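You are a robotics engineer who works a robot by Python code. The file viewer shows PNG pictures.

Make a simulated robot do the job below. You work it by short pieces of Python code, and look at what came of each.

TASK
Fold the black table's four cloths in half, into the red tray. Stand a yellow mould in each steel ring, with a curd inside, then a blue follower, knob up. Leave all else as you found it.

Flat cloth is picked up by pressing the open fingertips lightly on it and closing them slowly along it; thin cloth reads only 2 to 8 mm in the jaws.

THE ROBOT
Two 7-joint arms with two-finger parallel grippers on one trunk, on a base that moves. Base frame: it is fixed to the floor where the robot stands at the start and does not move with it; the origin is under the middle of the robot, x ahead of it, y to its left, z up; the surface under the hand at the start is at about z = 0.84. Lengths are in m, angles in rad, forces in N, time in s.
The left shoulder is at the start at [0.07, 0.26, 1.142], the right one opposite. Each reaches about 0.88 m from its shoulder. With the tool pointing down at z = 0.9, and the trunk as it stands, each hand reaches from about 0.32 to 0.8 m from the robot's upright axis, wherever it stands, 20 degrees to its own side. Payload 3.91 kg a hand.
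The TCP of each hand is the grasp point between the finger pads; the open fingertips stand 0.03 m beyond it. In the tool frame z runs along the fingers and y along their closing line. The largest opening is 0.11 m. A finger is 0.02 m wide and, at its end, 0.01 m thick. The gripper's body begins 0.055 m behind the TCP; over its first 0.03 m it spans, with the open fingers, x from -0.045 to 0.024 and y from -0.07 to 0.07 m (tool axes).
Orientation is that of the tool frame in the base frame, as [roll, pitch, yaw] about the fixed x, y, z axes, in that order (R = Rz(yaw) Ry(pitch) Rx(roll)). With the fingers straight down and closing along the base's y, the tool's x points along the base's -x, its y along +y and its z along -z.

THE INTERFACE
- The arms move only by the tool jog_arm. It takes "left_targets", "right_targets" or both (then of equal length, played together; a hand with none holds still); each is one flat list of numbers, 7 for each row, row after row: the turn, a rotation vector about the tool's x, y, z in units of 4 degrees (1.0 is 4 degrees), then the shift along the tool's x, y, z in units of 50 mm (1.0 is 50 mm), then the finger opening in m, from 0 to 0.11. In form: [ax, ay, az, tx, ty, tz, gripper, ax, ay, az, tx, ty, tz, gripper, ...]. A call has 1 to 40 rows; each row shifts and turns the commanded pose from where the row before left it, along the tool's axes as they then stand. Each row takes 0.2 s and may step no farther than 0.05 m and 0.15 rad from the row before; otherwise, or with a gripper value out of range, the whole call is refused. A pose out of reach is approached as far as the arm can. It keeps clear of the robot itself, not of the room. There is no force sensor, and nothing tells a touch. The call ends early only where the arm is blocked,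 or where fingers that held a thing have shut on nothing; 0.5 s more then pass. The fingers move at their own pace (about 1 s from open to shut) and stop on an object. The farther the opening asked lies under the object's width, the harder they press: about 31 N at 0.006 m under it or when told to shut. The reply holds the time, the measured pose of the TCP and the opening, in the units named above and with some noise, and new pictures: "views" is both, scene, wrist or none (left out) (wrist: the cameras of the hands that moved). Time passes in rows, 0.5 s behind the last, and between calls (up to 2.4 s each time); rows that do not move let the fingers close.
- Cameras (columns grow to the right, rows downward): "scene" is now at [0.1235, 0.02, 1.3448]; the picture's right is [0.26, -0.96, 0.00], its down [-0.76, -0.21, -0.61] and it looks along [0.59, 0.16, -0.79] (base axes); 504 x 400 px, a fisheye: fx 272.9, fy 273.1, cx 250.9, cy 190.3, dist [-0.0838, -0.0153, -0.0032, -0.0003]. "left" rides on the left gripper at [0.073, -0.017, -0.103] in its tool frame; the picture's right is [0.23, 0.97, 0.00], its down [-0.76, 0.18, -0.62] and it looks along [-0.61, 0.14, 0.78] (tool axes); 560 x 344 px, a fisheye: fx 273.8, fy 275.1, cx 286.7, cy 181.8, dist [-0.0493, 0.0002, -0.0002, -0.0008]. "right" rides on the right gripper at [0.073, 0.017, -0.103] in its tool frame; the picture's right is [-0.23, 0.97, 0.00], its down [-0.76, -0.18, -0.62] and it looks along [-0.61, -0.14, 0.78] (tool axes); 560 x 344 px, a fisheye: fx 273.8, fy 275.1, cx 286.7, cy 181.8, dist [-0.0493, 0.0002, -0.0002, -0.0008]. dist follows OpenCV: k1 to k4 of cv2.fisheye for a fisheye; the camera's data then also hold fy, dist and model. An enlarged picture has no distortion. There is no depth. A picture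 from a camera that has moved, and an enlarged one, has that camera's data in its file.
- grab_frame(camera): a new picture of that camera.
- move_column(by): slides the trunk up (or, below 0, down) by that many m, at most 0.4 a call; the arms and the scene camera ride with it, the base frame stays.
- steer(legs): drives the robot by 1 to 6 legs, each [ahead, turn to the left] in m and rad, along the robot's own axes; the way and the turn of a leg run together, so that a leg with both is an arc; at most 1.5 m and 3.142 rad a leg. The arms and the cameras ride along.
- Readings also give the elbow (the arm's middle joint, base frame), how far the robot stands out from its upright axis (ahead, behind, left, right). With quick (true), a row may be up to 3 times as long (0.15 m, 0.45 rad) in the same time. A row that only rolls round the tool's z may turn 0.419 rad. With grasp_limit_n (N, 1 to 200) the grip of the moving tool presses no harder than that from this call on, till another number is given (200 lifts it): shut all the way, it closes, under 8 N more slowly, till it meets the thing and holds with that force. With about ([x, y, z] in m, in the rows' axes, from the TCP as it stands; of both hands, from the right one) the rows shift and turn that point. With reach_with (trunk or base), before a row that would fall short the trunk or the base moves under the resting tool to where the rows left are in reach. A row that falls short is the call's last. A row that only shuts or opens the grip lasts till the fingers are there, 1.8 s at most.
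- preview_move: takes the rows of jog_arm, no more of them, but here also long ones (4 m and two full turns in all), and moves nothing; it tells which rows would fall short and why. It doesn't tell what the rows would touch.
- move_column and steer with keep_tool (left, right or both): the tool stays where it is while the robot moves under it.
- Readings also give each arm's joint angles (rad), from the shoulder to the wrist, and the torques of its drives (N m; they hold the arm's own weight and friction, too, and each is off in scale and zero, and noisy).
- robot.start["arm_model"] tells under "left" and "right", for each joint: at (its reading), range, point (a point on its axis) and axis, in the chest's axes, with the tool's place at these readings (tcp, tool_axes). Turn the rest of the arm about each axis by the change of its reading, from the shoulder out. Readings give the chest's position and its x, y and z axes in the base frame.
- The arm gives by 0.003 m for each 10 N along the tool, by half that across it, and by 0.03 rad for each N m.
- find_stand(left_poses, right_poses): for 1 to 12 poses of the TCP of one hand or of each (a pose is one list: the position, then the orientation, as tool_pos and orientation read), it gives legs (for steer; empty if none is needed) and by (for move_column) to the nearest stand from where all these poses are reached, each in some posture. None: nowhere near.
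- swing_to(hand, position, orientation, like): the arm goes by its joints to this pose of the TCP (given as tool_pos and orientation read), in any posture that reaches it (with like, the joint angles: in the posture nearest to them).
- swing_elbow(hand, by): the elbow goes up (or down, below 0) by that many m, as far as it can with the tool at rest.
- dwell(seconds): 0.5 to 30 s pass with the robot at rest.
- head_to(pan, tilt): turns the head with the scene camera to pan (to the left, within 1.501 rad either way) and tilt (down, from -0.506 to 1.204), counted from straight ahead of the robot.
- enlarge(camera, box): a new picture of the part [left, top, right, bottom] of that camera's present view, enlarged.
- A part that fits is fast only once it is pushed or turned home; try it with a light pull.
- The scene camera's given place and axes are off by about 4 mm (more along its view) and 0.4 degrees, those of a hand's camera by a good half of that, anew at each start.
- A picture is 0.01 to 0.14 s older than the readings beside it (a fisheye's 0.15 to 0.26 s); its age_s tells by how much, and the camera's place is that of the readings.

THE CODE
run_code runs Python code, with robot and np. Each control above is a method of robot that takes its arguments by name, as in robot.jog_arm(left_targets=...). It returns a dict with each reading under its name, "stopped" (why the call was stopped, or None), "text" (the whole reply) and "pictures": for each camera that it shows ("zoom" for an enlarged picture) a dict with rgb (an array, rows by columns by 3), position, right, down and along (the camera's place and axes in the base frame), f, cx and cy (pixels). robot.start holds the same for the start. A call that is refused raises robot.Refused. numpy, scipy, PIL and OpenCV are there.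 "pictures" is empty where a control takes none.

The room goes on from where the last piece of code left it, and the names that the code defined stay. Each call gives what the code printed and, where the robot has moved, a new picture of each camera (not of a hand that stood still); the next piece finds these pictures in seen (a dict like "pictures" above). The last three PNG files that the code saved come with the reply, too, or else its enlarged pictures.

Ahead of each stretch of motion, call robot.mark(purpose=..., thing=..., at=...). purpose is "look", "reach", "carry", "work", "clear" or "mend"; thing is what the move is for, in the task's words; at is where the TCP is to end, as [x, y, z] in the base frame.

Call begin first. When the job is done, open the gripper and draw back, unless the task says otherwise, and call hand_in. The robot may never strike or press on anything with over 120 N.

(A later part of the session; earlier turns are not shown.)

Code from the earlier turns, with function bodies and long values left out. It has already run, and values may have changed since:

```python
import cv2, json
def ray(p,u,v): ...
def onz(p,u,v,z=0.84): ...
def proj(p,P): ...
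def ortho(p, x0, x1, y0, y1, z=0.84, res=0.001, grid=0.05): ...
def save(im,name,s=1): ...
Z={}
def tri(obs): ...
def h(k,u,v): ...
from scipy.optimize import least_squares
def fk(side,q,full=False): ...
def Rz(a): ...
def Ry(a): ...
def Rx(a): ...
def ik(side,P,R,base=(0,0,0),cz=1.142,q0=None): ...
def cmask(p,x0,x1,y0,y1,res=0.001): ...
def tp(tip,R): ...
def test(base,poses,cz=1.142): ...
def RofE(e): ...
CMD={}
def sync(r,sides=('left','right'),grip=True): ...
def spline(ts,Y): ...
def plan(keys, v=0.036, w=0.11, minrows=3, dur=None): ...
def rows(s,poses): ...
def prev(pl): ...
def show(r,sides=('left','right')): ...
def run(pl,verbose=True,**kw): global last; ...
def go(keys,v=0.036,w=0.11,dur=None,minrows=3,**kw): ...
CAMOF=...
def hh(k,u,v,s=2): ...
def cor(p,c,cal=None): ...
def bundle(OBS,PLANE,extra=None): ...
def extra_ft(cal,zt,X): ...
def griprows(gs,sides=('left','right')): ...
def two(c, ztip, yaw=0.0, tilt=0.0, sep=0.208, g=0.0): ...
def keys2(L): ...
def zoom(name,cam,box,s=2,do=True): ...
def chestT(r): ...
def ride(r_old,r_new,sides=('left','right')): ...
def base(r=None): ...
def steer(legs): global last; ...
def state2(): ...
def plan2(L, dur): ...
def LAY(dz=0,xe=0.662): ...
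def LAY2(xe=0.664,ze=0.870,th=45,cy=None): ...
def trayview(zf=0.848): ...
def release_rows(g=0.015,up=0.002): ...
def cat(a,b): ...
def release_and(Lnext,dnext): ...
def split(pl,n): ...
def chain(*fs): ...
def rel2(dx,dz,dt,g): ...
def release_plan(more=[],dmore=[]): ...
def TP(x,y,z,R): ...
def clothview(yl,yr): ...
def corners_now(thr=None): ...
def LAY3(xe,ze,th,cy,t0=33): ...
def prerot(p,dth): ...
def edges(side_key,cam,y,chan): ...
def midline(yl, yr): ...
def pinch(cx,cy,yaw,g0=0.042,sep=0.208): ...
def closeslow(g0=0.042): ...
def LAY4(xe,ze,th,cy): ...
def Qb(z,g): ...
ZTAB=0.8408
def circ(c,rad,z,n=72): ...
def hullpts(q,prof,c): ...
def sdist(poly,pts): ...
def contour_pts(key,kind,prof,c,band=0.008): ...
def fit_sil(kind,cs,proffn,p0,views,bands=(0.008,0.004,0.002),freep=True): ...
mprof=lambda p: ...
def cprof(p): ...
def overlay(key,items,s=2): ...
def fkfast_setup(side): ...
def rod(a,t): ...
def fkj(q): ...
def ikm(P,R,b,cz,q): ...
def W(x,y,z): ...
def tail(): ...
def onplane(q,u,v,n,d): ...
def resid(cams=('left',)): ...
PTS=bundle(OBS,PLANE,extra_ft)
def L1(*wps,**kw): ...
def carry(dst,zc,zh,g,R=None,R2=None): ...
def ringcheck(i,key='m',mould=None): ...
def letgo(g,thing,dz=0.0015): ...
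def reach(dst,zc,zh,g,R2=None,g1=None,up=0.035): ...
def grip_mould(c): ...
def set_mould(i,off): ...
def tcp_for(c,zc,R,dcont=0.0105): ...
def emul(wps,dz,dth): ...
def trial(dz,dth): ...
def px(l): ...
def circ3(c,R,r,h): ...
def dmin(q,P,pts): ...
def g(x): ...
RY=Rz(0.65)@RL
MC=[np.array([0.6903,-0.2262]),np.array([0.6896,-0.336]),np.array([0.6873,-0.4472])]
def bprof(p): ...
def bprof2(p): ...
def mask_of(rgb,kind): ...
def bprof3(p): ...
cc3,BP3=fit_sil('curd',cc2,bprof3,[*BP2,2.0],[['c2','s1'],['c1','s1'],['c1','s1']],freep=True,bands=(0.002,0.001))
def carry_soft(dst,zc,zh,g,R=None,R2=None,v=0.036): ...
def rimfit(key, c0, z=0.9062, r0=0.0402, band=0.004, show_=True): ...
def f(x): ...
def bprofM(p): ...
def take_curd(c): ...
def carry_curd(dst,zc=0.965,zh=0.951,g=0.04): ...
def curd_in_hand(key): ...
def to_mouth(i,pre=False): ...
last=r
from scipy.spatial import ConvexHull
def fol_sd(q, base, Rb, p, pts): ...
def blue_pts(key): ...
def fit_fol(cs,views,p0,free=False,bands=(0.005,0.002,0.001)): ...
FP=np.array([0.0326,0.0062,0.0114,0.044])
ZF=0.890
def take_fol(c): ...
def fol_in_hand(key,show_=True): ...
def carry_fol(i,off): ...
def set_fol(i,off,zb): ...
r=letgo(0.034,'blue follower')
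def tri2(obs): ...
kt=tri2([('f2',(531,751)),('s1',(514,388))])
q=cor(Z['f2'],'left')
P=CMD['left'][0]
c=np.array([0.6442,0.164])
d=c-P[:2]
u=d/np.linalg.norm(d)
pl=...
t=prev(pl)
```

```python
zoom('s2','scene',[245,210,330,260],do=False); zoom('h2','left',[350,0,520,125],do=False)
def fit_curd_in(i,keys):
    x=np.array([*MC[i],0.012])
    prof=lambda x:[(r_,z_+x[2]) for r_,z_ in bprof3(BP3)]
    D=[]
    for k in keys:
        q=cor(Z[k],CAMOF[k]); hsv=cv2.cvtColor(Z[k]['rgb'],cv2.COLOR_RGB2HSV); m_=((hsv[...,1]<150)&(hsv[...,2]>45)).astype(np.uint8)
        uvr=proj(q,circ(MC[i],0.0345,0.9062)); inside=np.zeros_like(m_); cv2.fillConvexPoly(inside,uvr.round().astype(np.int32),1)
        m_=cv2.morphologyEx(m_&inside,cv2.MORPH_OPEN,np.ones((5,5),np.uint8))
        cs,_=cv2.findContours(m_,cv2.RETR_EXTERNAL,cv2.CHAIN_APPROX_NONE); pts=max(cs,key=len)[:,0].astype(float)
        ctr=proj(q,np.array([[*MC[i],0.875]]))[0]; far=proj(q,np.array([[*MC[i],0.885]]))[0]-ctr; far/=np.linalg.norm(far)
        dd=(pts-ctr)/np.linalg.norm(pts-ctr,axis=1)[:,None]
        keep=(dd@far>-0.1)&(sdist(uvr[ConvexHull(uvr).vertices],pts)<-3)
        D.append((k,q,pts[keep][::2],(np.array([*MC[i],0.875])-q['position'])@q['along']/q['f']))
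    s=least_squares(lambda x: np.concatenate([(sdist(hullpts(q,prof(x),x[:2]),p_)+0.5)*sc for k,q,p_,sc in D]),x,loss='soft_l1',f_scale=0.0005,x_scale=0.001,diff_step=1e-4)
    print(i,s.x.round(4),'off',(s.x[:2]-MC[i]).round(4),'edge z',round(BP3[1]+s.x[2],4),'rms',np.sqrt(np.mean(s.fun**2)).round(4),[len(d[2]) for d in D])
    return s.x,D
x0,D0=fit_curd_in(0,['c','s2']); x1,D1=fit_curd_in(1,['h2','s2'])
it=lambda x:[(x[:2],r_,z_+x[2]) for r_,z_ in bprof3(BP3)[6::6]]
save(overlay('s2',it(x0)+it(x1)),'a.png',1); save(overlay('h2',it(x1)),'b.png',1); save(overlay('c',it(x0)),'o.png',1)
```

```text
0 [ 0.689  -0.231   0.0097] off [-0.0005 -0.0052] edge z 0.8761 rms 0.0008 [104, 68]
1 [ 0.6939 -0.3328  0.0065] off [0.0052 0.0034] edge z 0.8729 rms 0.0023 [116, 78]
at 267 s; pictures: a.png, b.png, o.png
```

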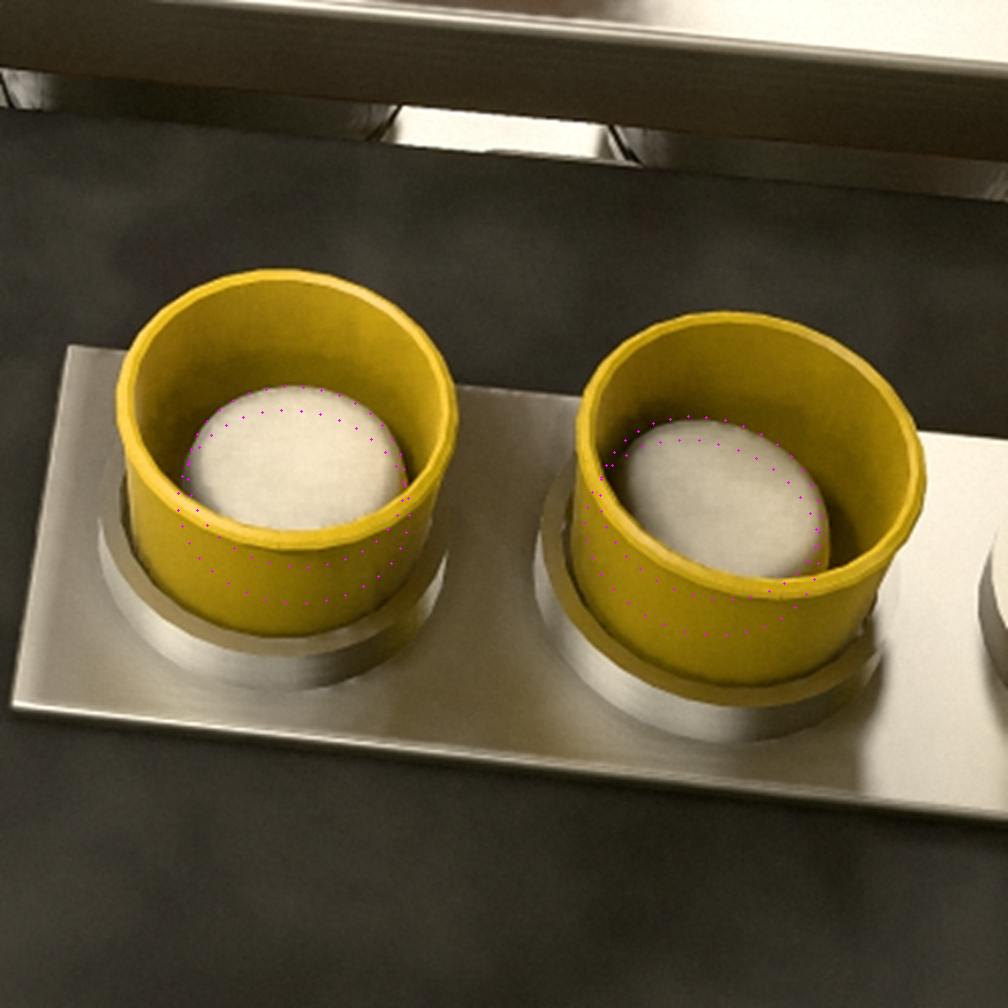

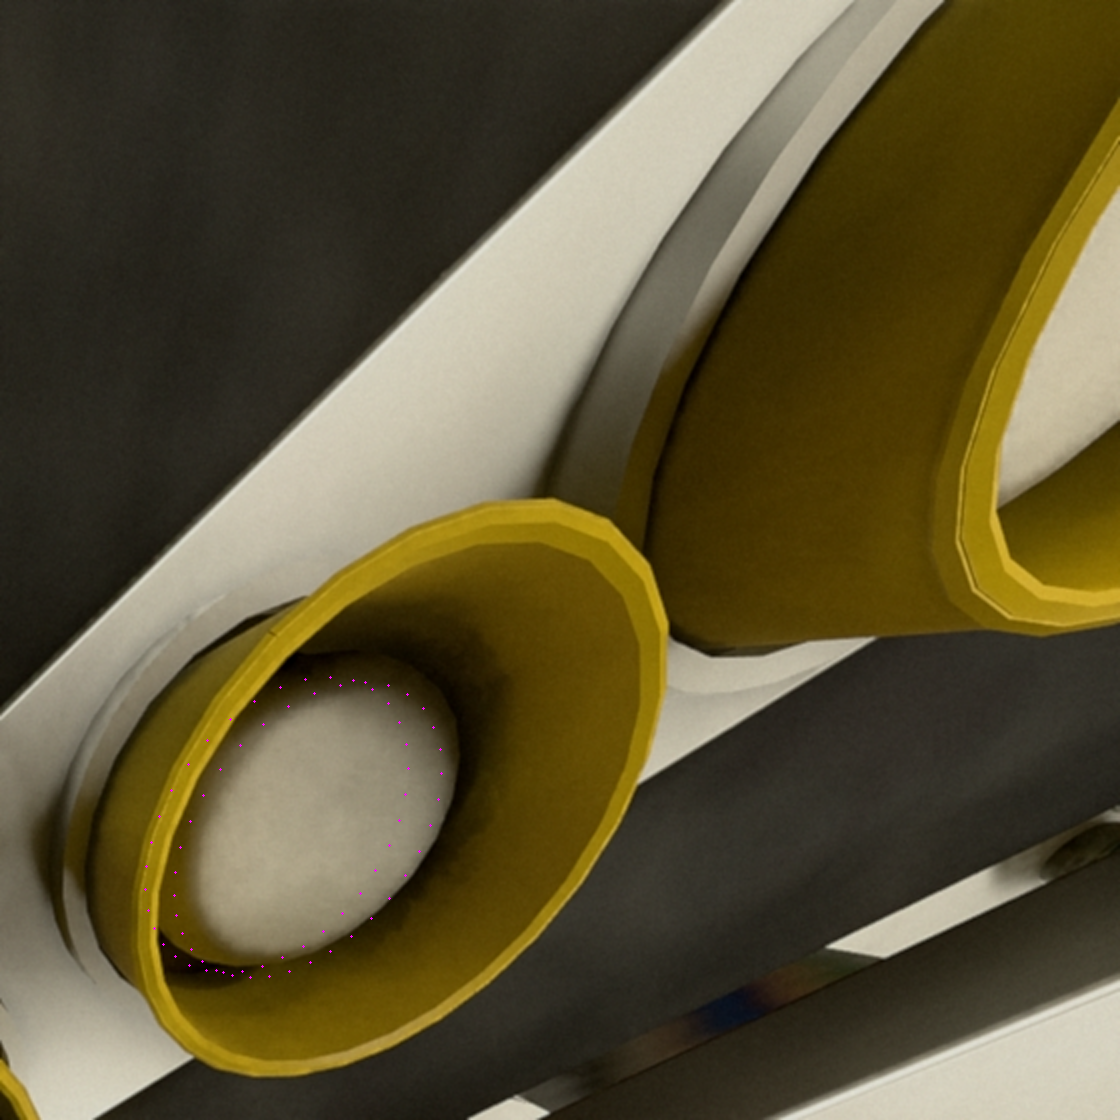

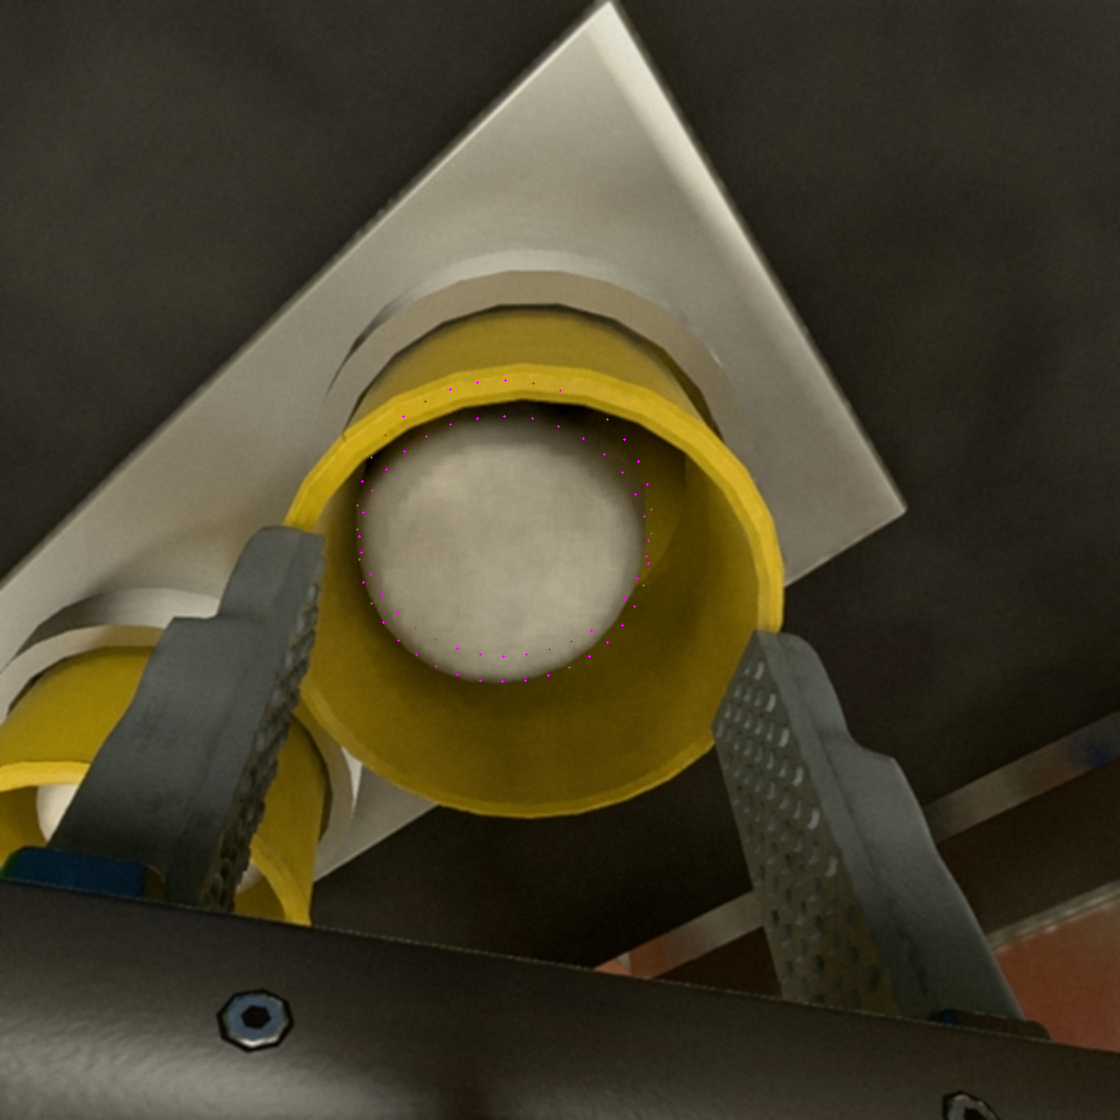

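```python
robot.mark(purpose='reach',thing='blue follower',at=[float(c[0]),float(c[1]),ZF])
r=run(pl)
zoom('f','left',[170,30,420,250],do=False)
fc,_=fit_fol([c],[['f']],FP)
save(overlay('f',[(k,r_,ZTAB+z_) for k in fc for r_,z_ in ((FP[0],0),(FP[0],FP[1]),(FP[2],FP[3]))]),'a.png',1)
zoom('s1','scene',[235,200,375,275])
```

```text
left t 271.7 P [0.6444 0.1656 0.9248] err mm [ 0.2  1.6 -0.2] rot err [-0.005 -0.002 -0.001] g 0.0403 q [1.672, 1.623, -2.066, 1.955, -1.201, -0.147, 1.438] tq [3.29, -0.9, 5.95, -3.11, 0.16, 0.09, 0.17]
follower [0.643  0.1636] [0.0326 0.0062 0.0114 0.044 ] rms 0.0002 218
at 272 s; pictures: scene, left, a.png, s1.png
```

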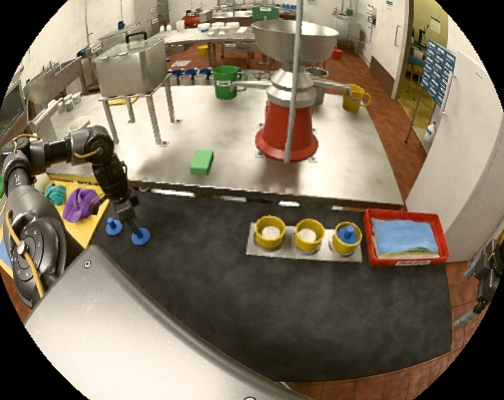

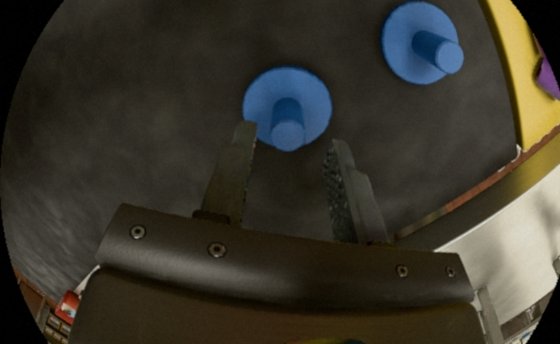

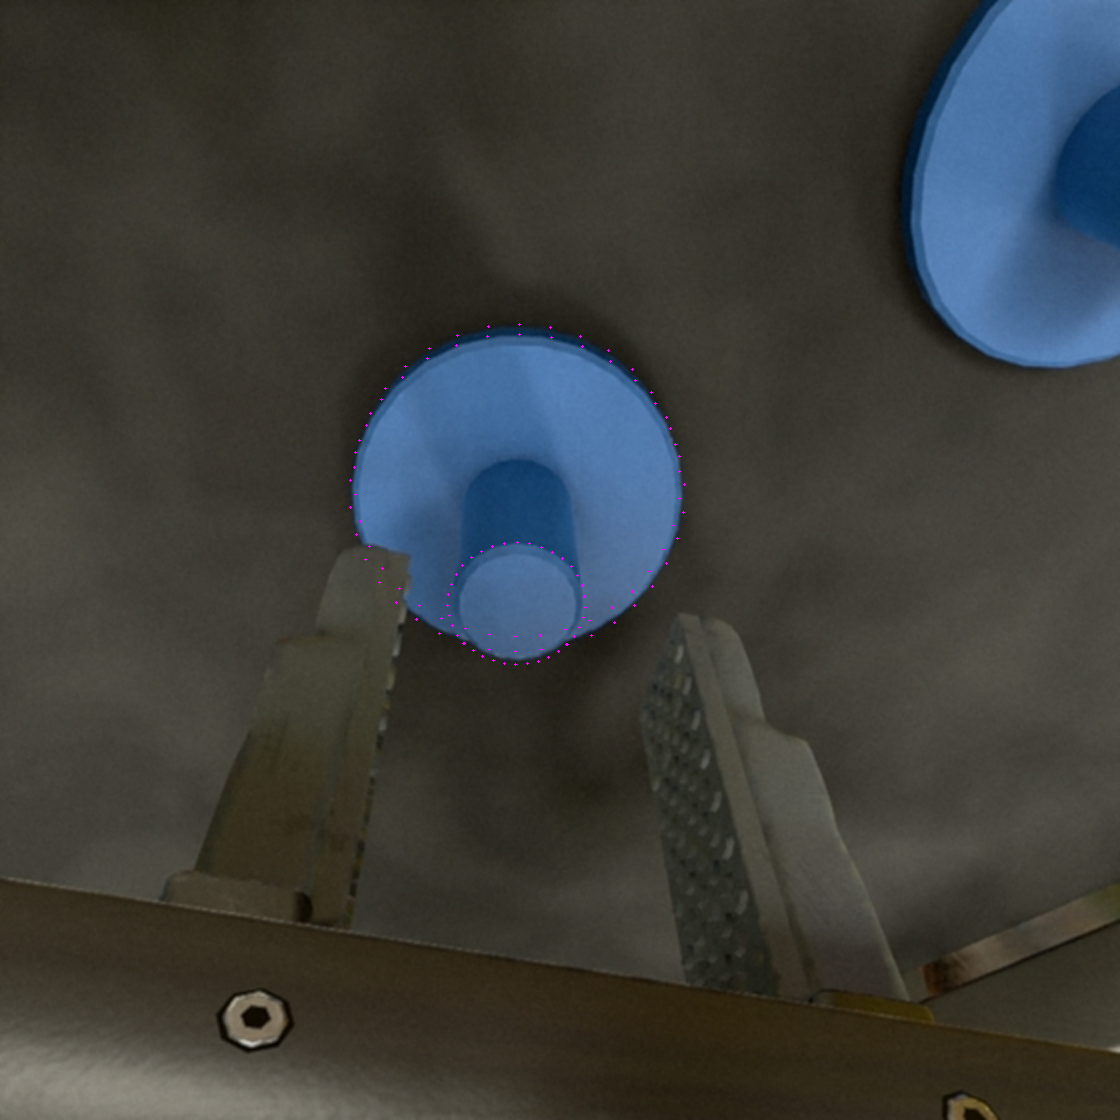

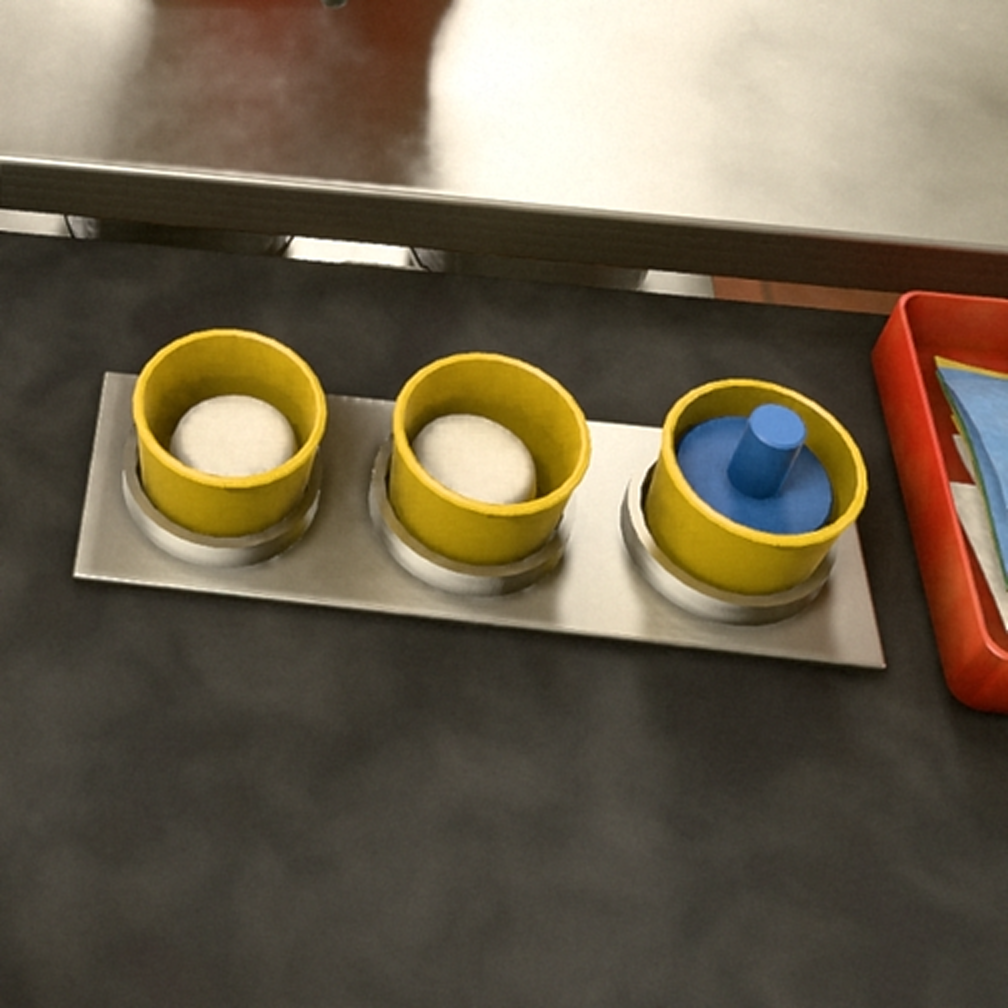

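```python
take_fol(fc[0]+[0.0003,0.0002])
off=fol_in_hand('f',False); print(off)
zoom('f3','left',[380,0,520,115],do=False)
f3,_=fit_fol([PTS['k3'][:2]],[['f3']],FP)
assert np.abs(off[:2]).max()<0.002
off=np.array([off[0],off[1],ZTAB-last['left_tool_pos'][2]])
pl=carry_fol(1,off+[0.0003,0.0008,0])
t=prev(pl); print(t); assert 'every row' in t
robot.mark(purpose='carry',thing='blue follower',at=[float(MC[1][0]),float(MC[1][1]),0.933])
r=run(pl)
zoom('f','left',[170,30,420,250],do=False); zoom('s1','scene',[265,205,355,270])
m=rimfit('f',MC[1]); off2=fol_in_hand('f',False)
```

```text
left t 272.9 P [0.6426 0.1644 0.8892] err mm [-0.5  1.7 -0.8] rot err [-0.005  0.001 -0.001] g 0.0342 q [1.583, 1.574, -2.135, 1.906, -1.04, -0.171, 1.421] tq [3.35, 1.46, 5.79, -3.08, 0.28, 0.04, 0.07]
left t 274.3 P [0.6433 0.1641 0.8894] err mm [ 0.2  1.4 -0.6] rot err [-0.005  0.001 -0.001] g 0.0199 q [1.581, 1.571, -2.133, 1.904, -1.042, -0.169, 1.421] tq [3.55, 1.45, 5.89, -2.79, 0.16, 0.08, 0.0]
disc bottom [0.6439 0.1626 0.841 ] tilt [-0.004 -0.007] off [ 0.0006 -0.0015 -0.0484] 437
[ 0.00064546 -0.00154547 -0.04839147]
follower [0.659  0.2743] [0.0326 0.0062 0.0114 0.044 ] rms 0.0003 262
every row is in reach
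left t 278.6 P [ 0.688  -0.3347  0.9629] err mm [0.3 0.7 0.4] rot err [-0.001 -0.002 -0.001] g 0.0199 q [1.651, 0.3, -1.963, 1.506, -1.206, 0.096, 2.346] tq [20.79, 1.86, 6.76, -4.68, 0.1, 0.07, 0.05]
rim f [ 0.6886 -0.3366  0.0403] 57 90 rms 0.00037
disc bottom [ 0.6897 -0.3366  0.9126] tilt [0.005 0.009] off [ 0.0017 -0.0019 -0.0503] 448
at 279 s; pictures: scene, left, s1.png, a.png
```

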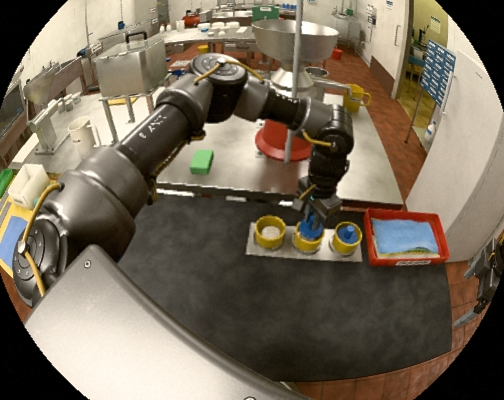

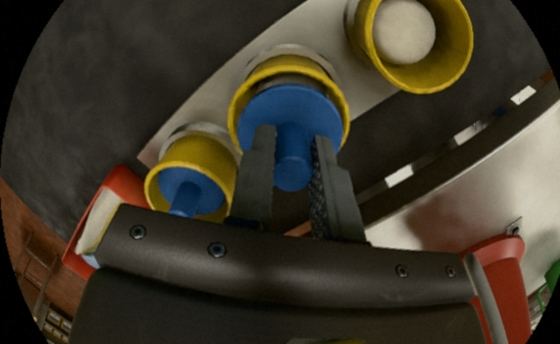

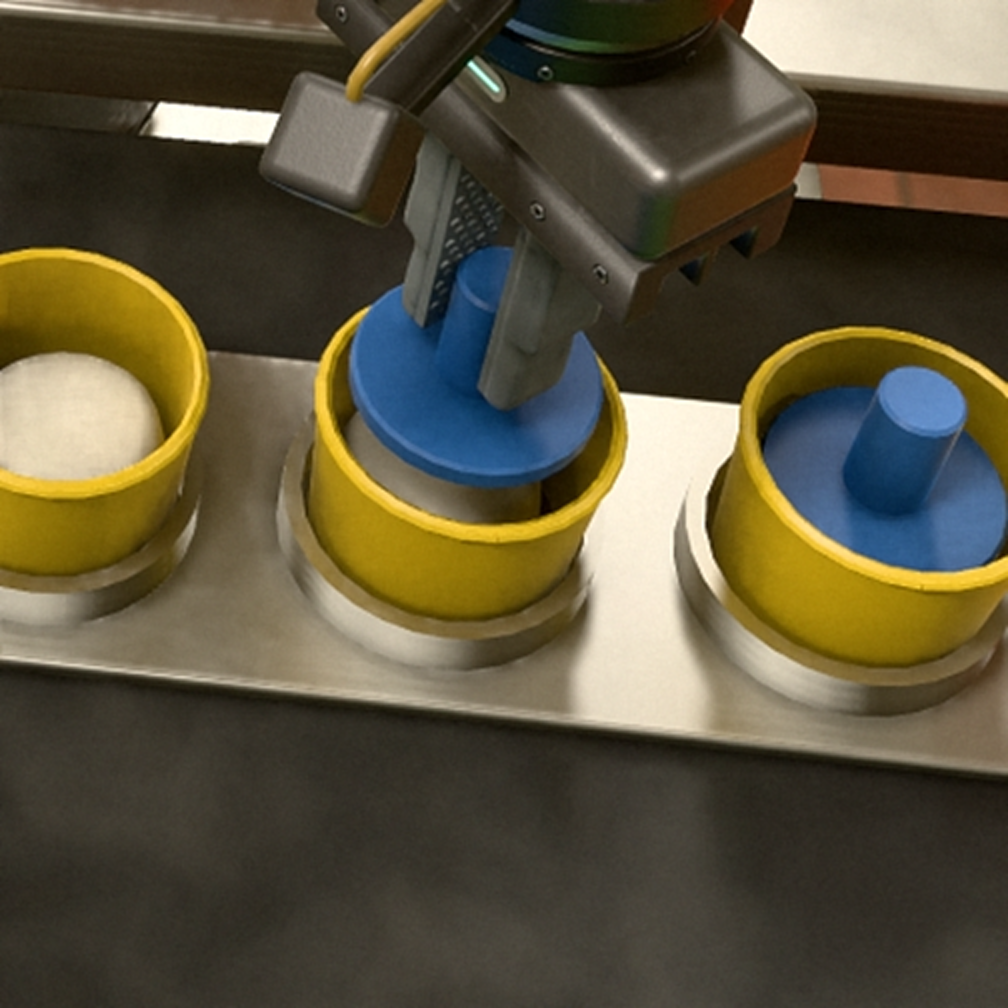

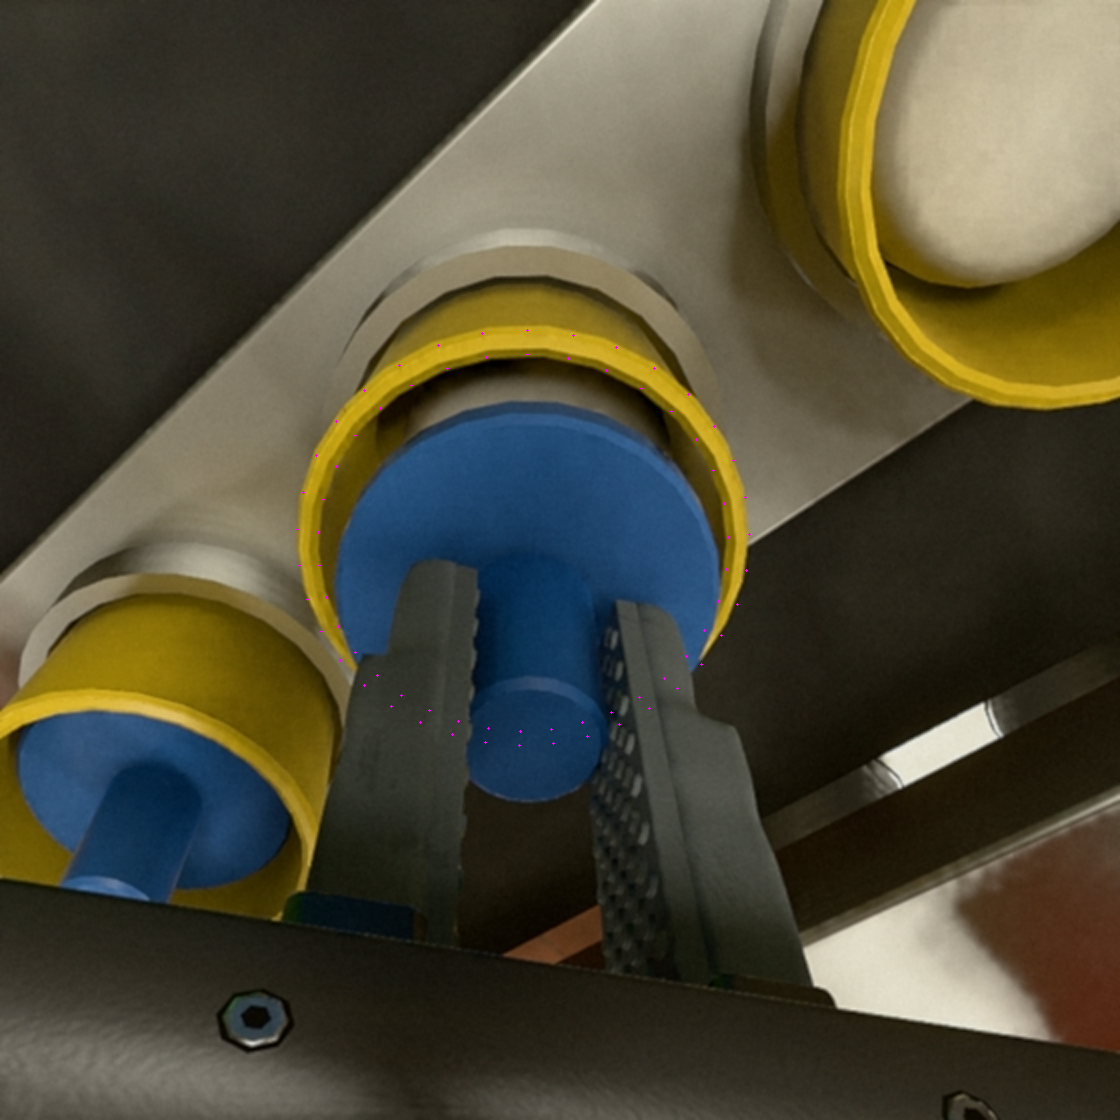

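```python
r=set_fol(1,off,0.8838)
r=letgo(0.034,'blue follower')
zoom('f2','left',[170,30,420,250]); zoom('s1','scene',[280,208,335,258])
```

```text
left t 279.8 P [ 0.6881 -0.3346  0.9333] err mm [0.3 0.6 0.9] rot err [-0.001 -0.003 -0.001] g 0.0199 q [1.595, 0.291, -1.977, 1.466, -1.175, 0.061, 2.32] tq [20.23, 1.59, 6.44, -4.23, 0.07, 0.07, 0.12]
at 280 s; pictures: scene, left, f2.png, s1.png
```

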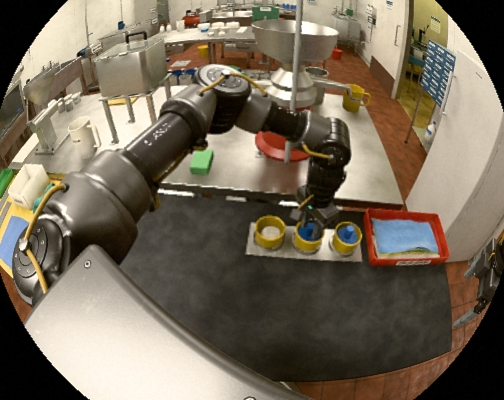

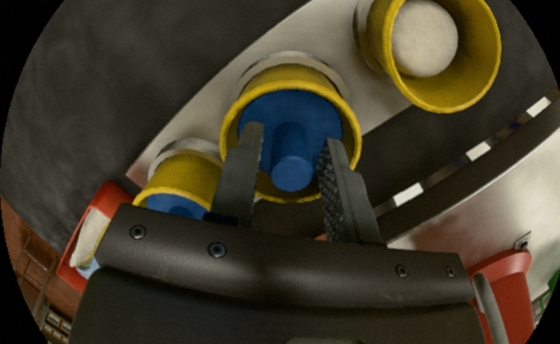

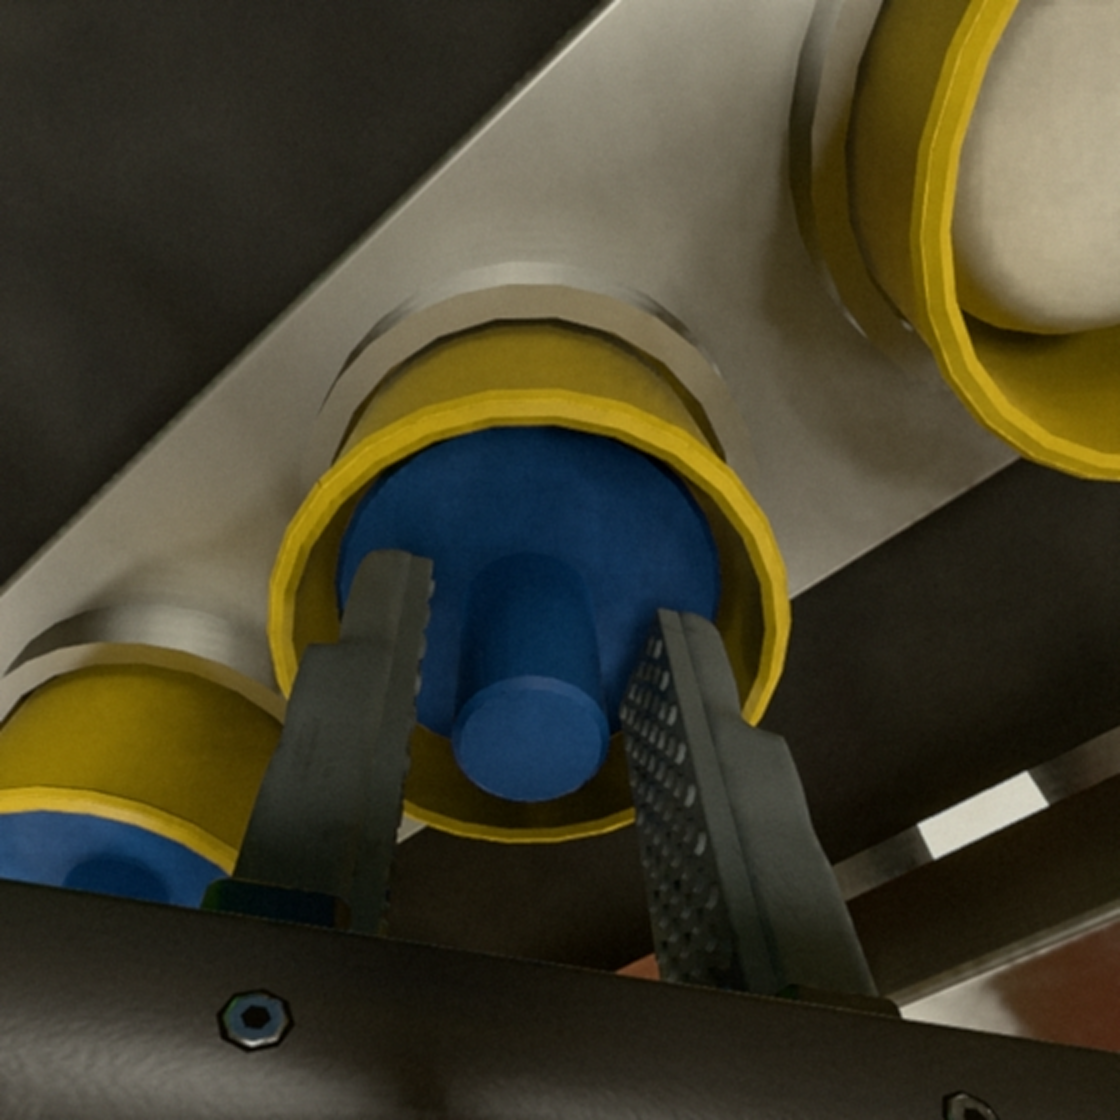

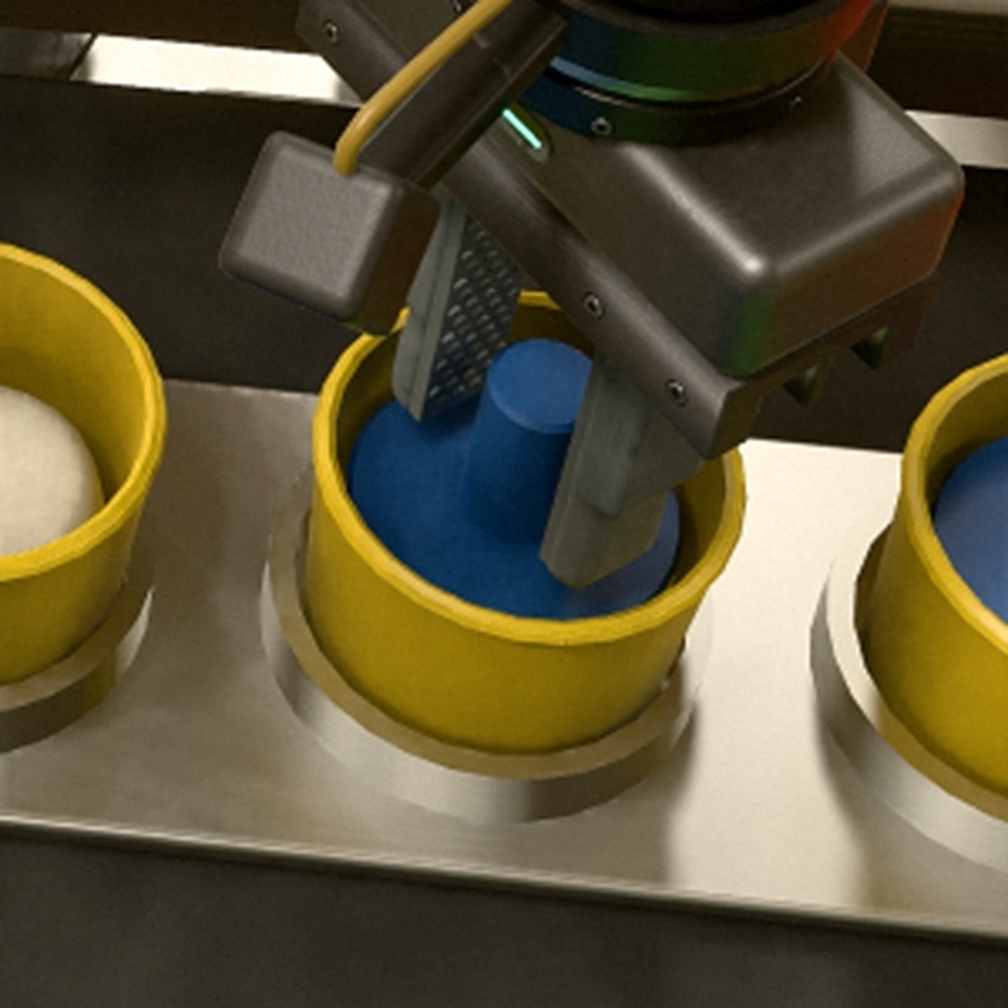

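```python
P=CMD['left'][0]; c=np.array([0.6588,0.2735]); d=c-P[:2]; u=d/np.linalg.norm(d)
pl=L1(([*(P[:2]+u*0.001),0.964],RY,0.036),([*(P[:2]+u*0.06),0.975],RY,0.04),([*(c-u*0.06),0.955],RY,0.04),([*(c-u*0.004),0.935],RY,0.04),([*c,0.925],RY,0.04),v=0.044,dur=[2.5,2,0,3,3])
t=prev(pl); print(t); assert 'every row' in t
robot.mark(purpose='reach',thing='blue follower',at=[float(c[0]),float(c[1]),ZF])
r=run(pl)
zoom('f','left',[170,30,420,250],do=False)
fc,_=fit_fol([c],[['f']],FP)
save(overlay('f',[(k,r_,ZTAB+z_) for k in fc for r_,z_ in ((FP[0],0),(FP[0],FP[1]),(FP[2],FP[3]))]),'a.png',1)
```

```text
every row is in reach
left t 285.4 P [0.6587 0.2748 0.9246] err mm [-0.1  1.3 -0.4] rot err [-0.002  0.003 -0.001] g 0.0389 q [1.716, 1.738, -2.065, 1.637, -1.223, -0.045, 1.031] tq [0.73, -2.03, 6.64, -3.55, 0.17, 0.03, 0.13]
follower [0.6589 0.274 ] [0.0326 0.0062 0.0114 0.044 ] rms 0.0002 218
at 285 s; pictures: scene, left, a.png
```

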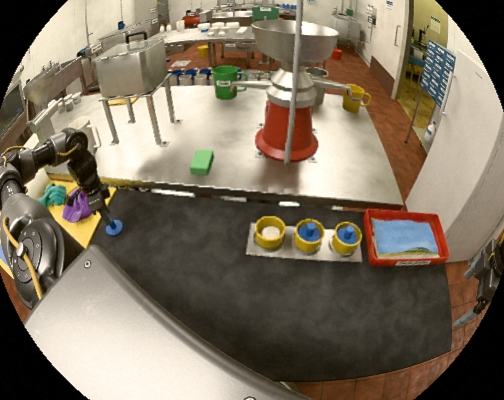

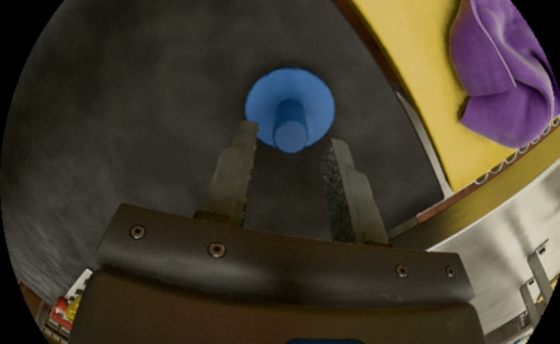

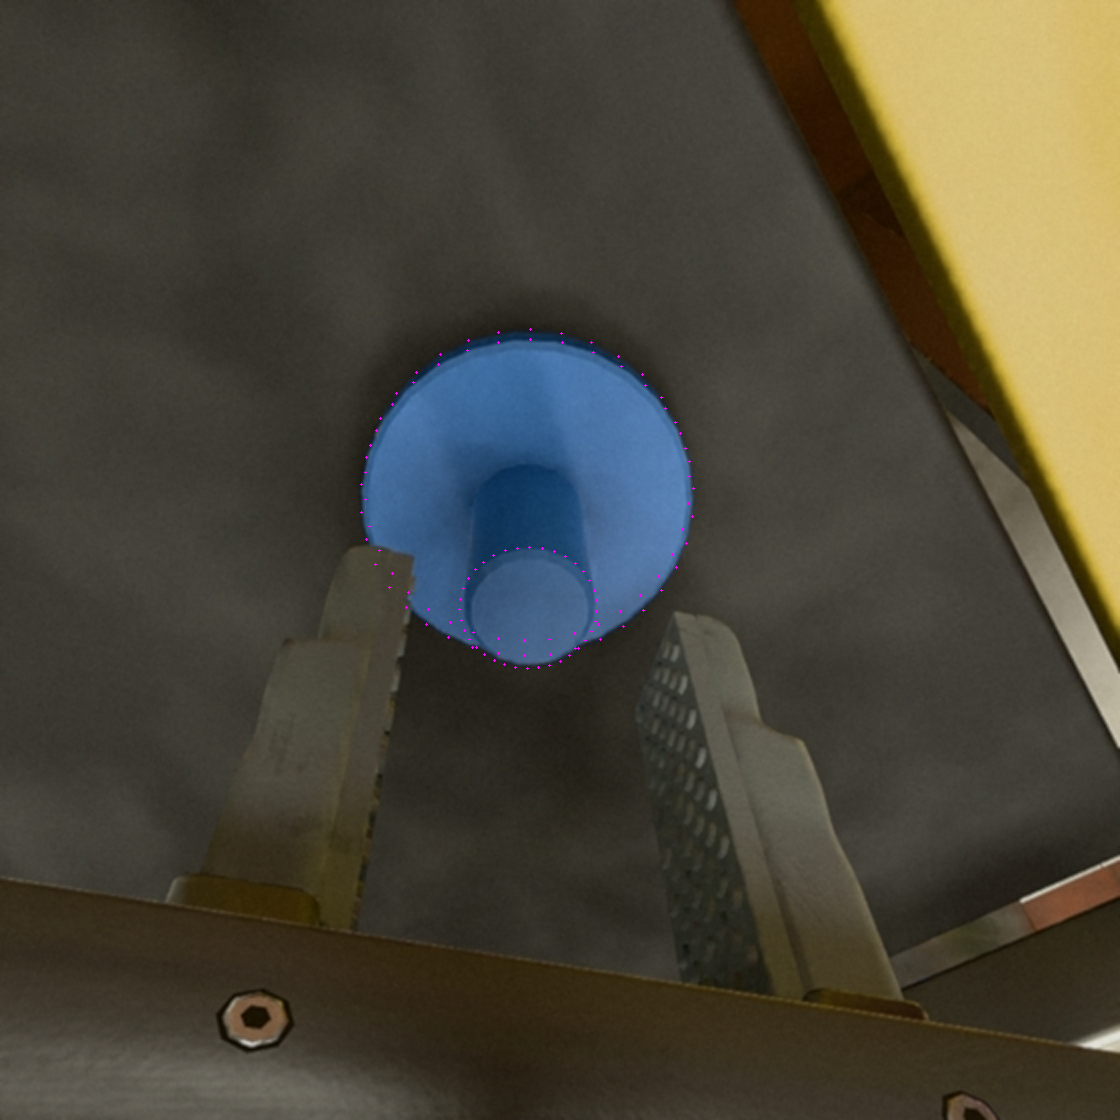

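```python
take_fol(fc[0])
off=fol_in_hand('f',False)
assert np.abs(off[:2]).max()<0.0025
off=np.array([off[0],off[1],ZTAB-last['left_tool_pos'][2]])
pl=carry_fol(0,off+[0.0003,0.0006,0])
t=prev(pl); print(t); assert 'every row' in t
robot.mark(purpose='carry',thing='blue follower',at=[float(MC[0][0]),float(MC[0][1]),0.933])
r=run(pl)
zoom('f','left',[170,30,420,250],do=False); zoom('s1','scene',[225,205,315,270])
m=rimfit('f',MC[0]); off2=fol_in_hand('f',False); print(MC[0],np.array(last['left_tool_pos'][:2])+off[:2])
```

```text
left t 286.9 P [0.6597 0.2737 0.8896] err mm [ 0.7  0.6 -0.4] rot err [-0.002 -0.001 -0.001] g 0.033 q [1.655, 1.686, -2.175, 1.6, -1.049, -0.024, 1.045] tq [1.58, 0.03, 6.25, -4.22, 0.02, 0.12, 0.1]
left t 288.1 P [0.6592 0.2739 0.8899] err mm [ 0.2  0.8 -0.1] rot err [-0.001  0.001 -0.001] g 0.021 q [1.653, 1.688, -2.173, 1.6, -1.051, -0.023, 1.045] tq [1.51, -0.03, 5.99, -4.68, 0.16, 0.03, 0.15]
disc bottom [0.6586 0.274  0.8411] tilt [-0.002 -0.002] off [-0.0006  0.0001 -0.0488] 455
every row is in reach
left t 292.4 P [ 0.6899 -0.2258  0.963 ] err mm [0.1 0.8 0.5] rot err [-0.002 -0.004  0.001] g 0.021 q [1.635, 0.595, -1.923, 1.784, -1.25, -0.017, 2.314] tq [18.43, 1.04, 6.38, -4.34, 0.15, 0.05, 0.05]
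rim f [ 0.6898 -0.227   0.0405] 46 65 rms 0.00036
disc bottom [ 0.6903 -0.2262  0.9125] tilt [0.001 0.004] off [ 0.0004 -0.0004 -0.0505] 455
[ 0.68951279 -0.22584157] [ 0.68930595 -0.22568673]
at 292 s; pictures: scene, left, s1.png, a.png
```

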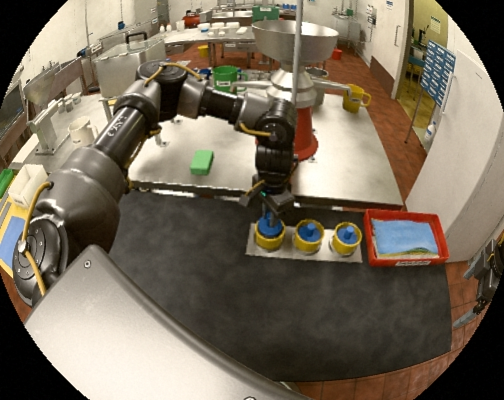

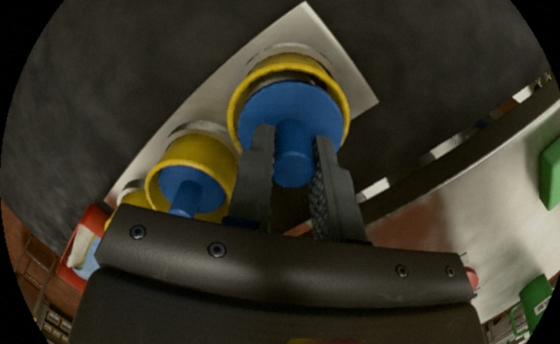

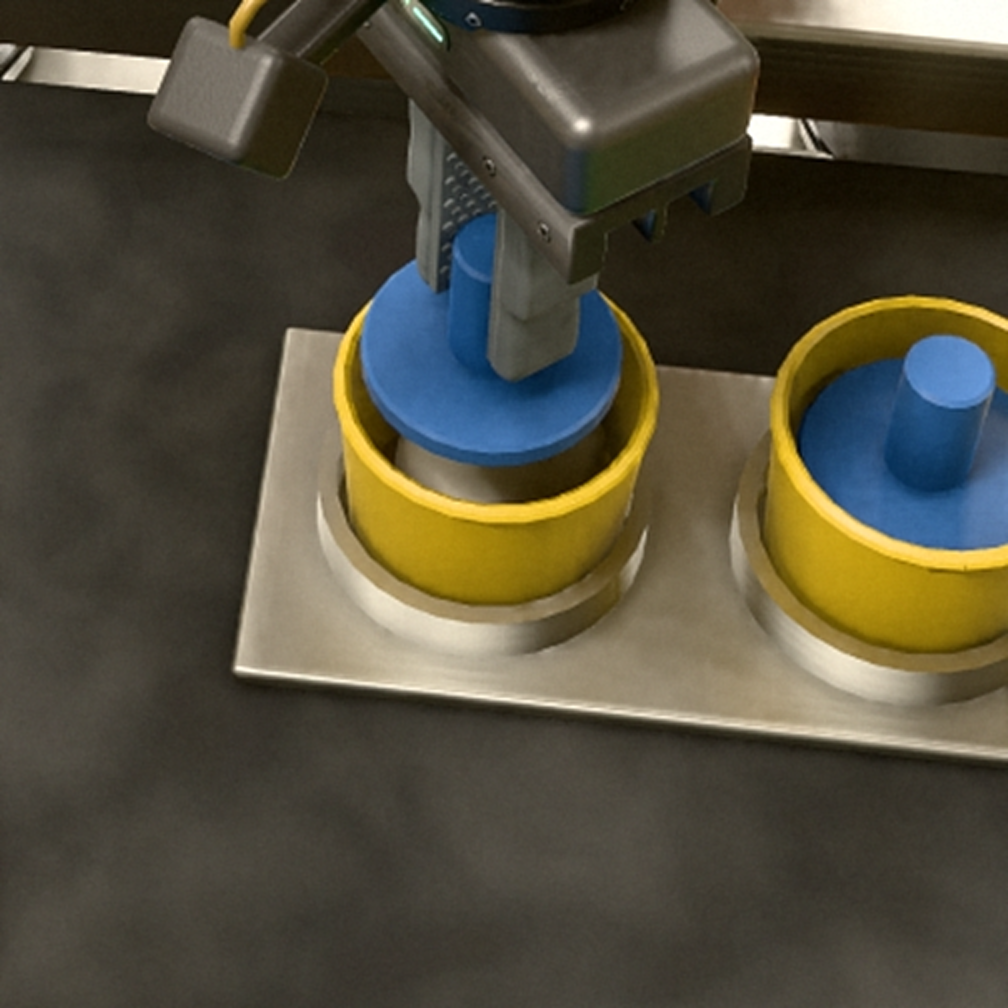

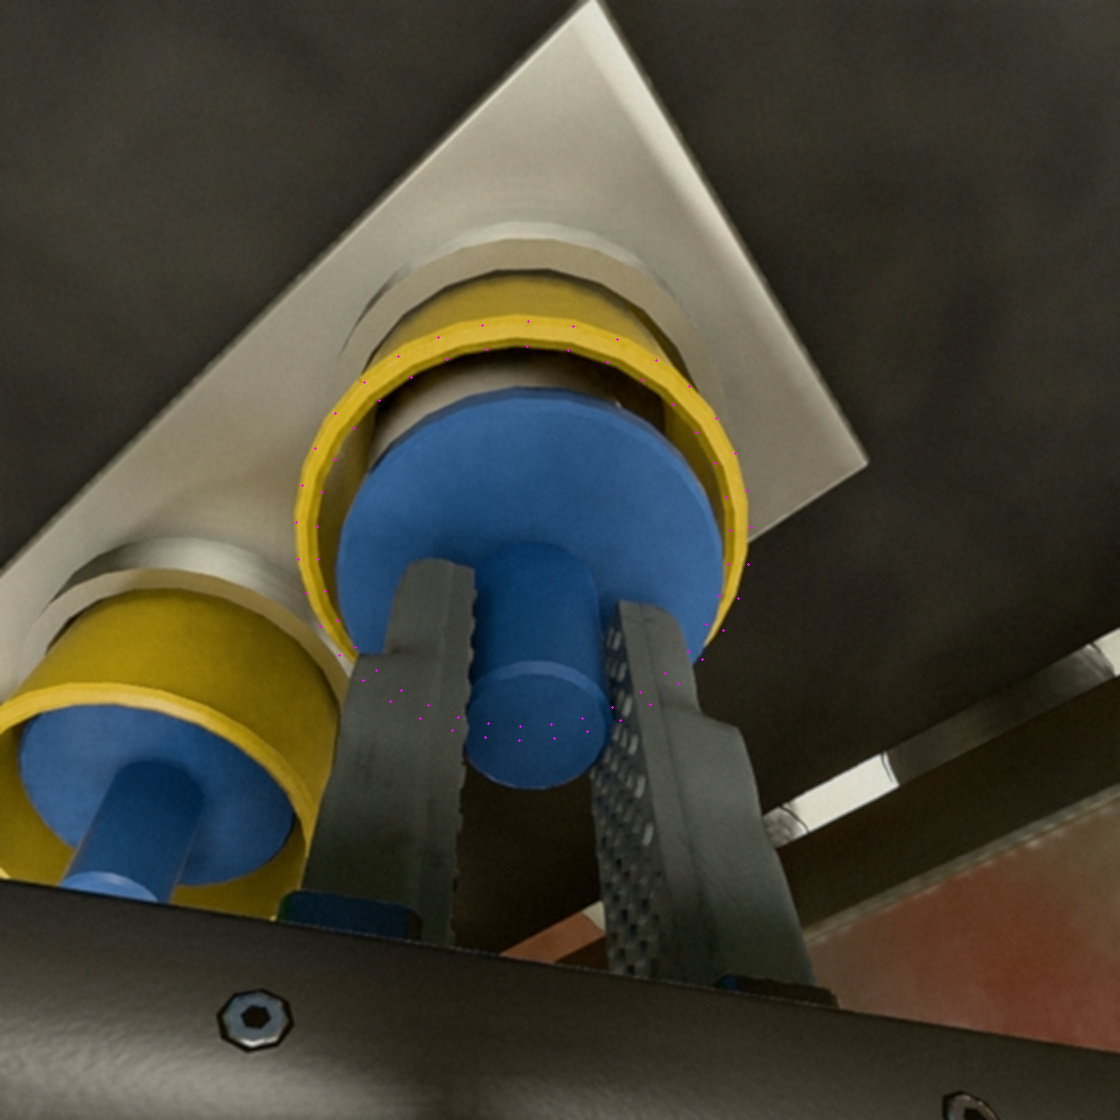

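```python
MC[0]=np.array([0.6894,-0.2266])
r=set_fol(0,off,0.8842)
r=letgo(0.034,'blue follower')
zoom('f2','left',[170,30,420,250]); zoom('s1','scene',[242,205,297,255])
```

```text
left t 293.8 P [ 0.6904 -0.2261  0.9338] err mm [0.5 1.2 0.5] rot err [-0.002 -0.004  0.001] g 0.021 q [1.576, 0.583, -1.936, 1.74, -1.211, -0.061, 2.283] tq [18.39, 1.94, 6.66, -3.62, -0.01, 0.22, 0.05]
at 294 s; pictures: scene, left, f2.png, s1.png
```

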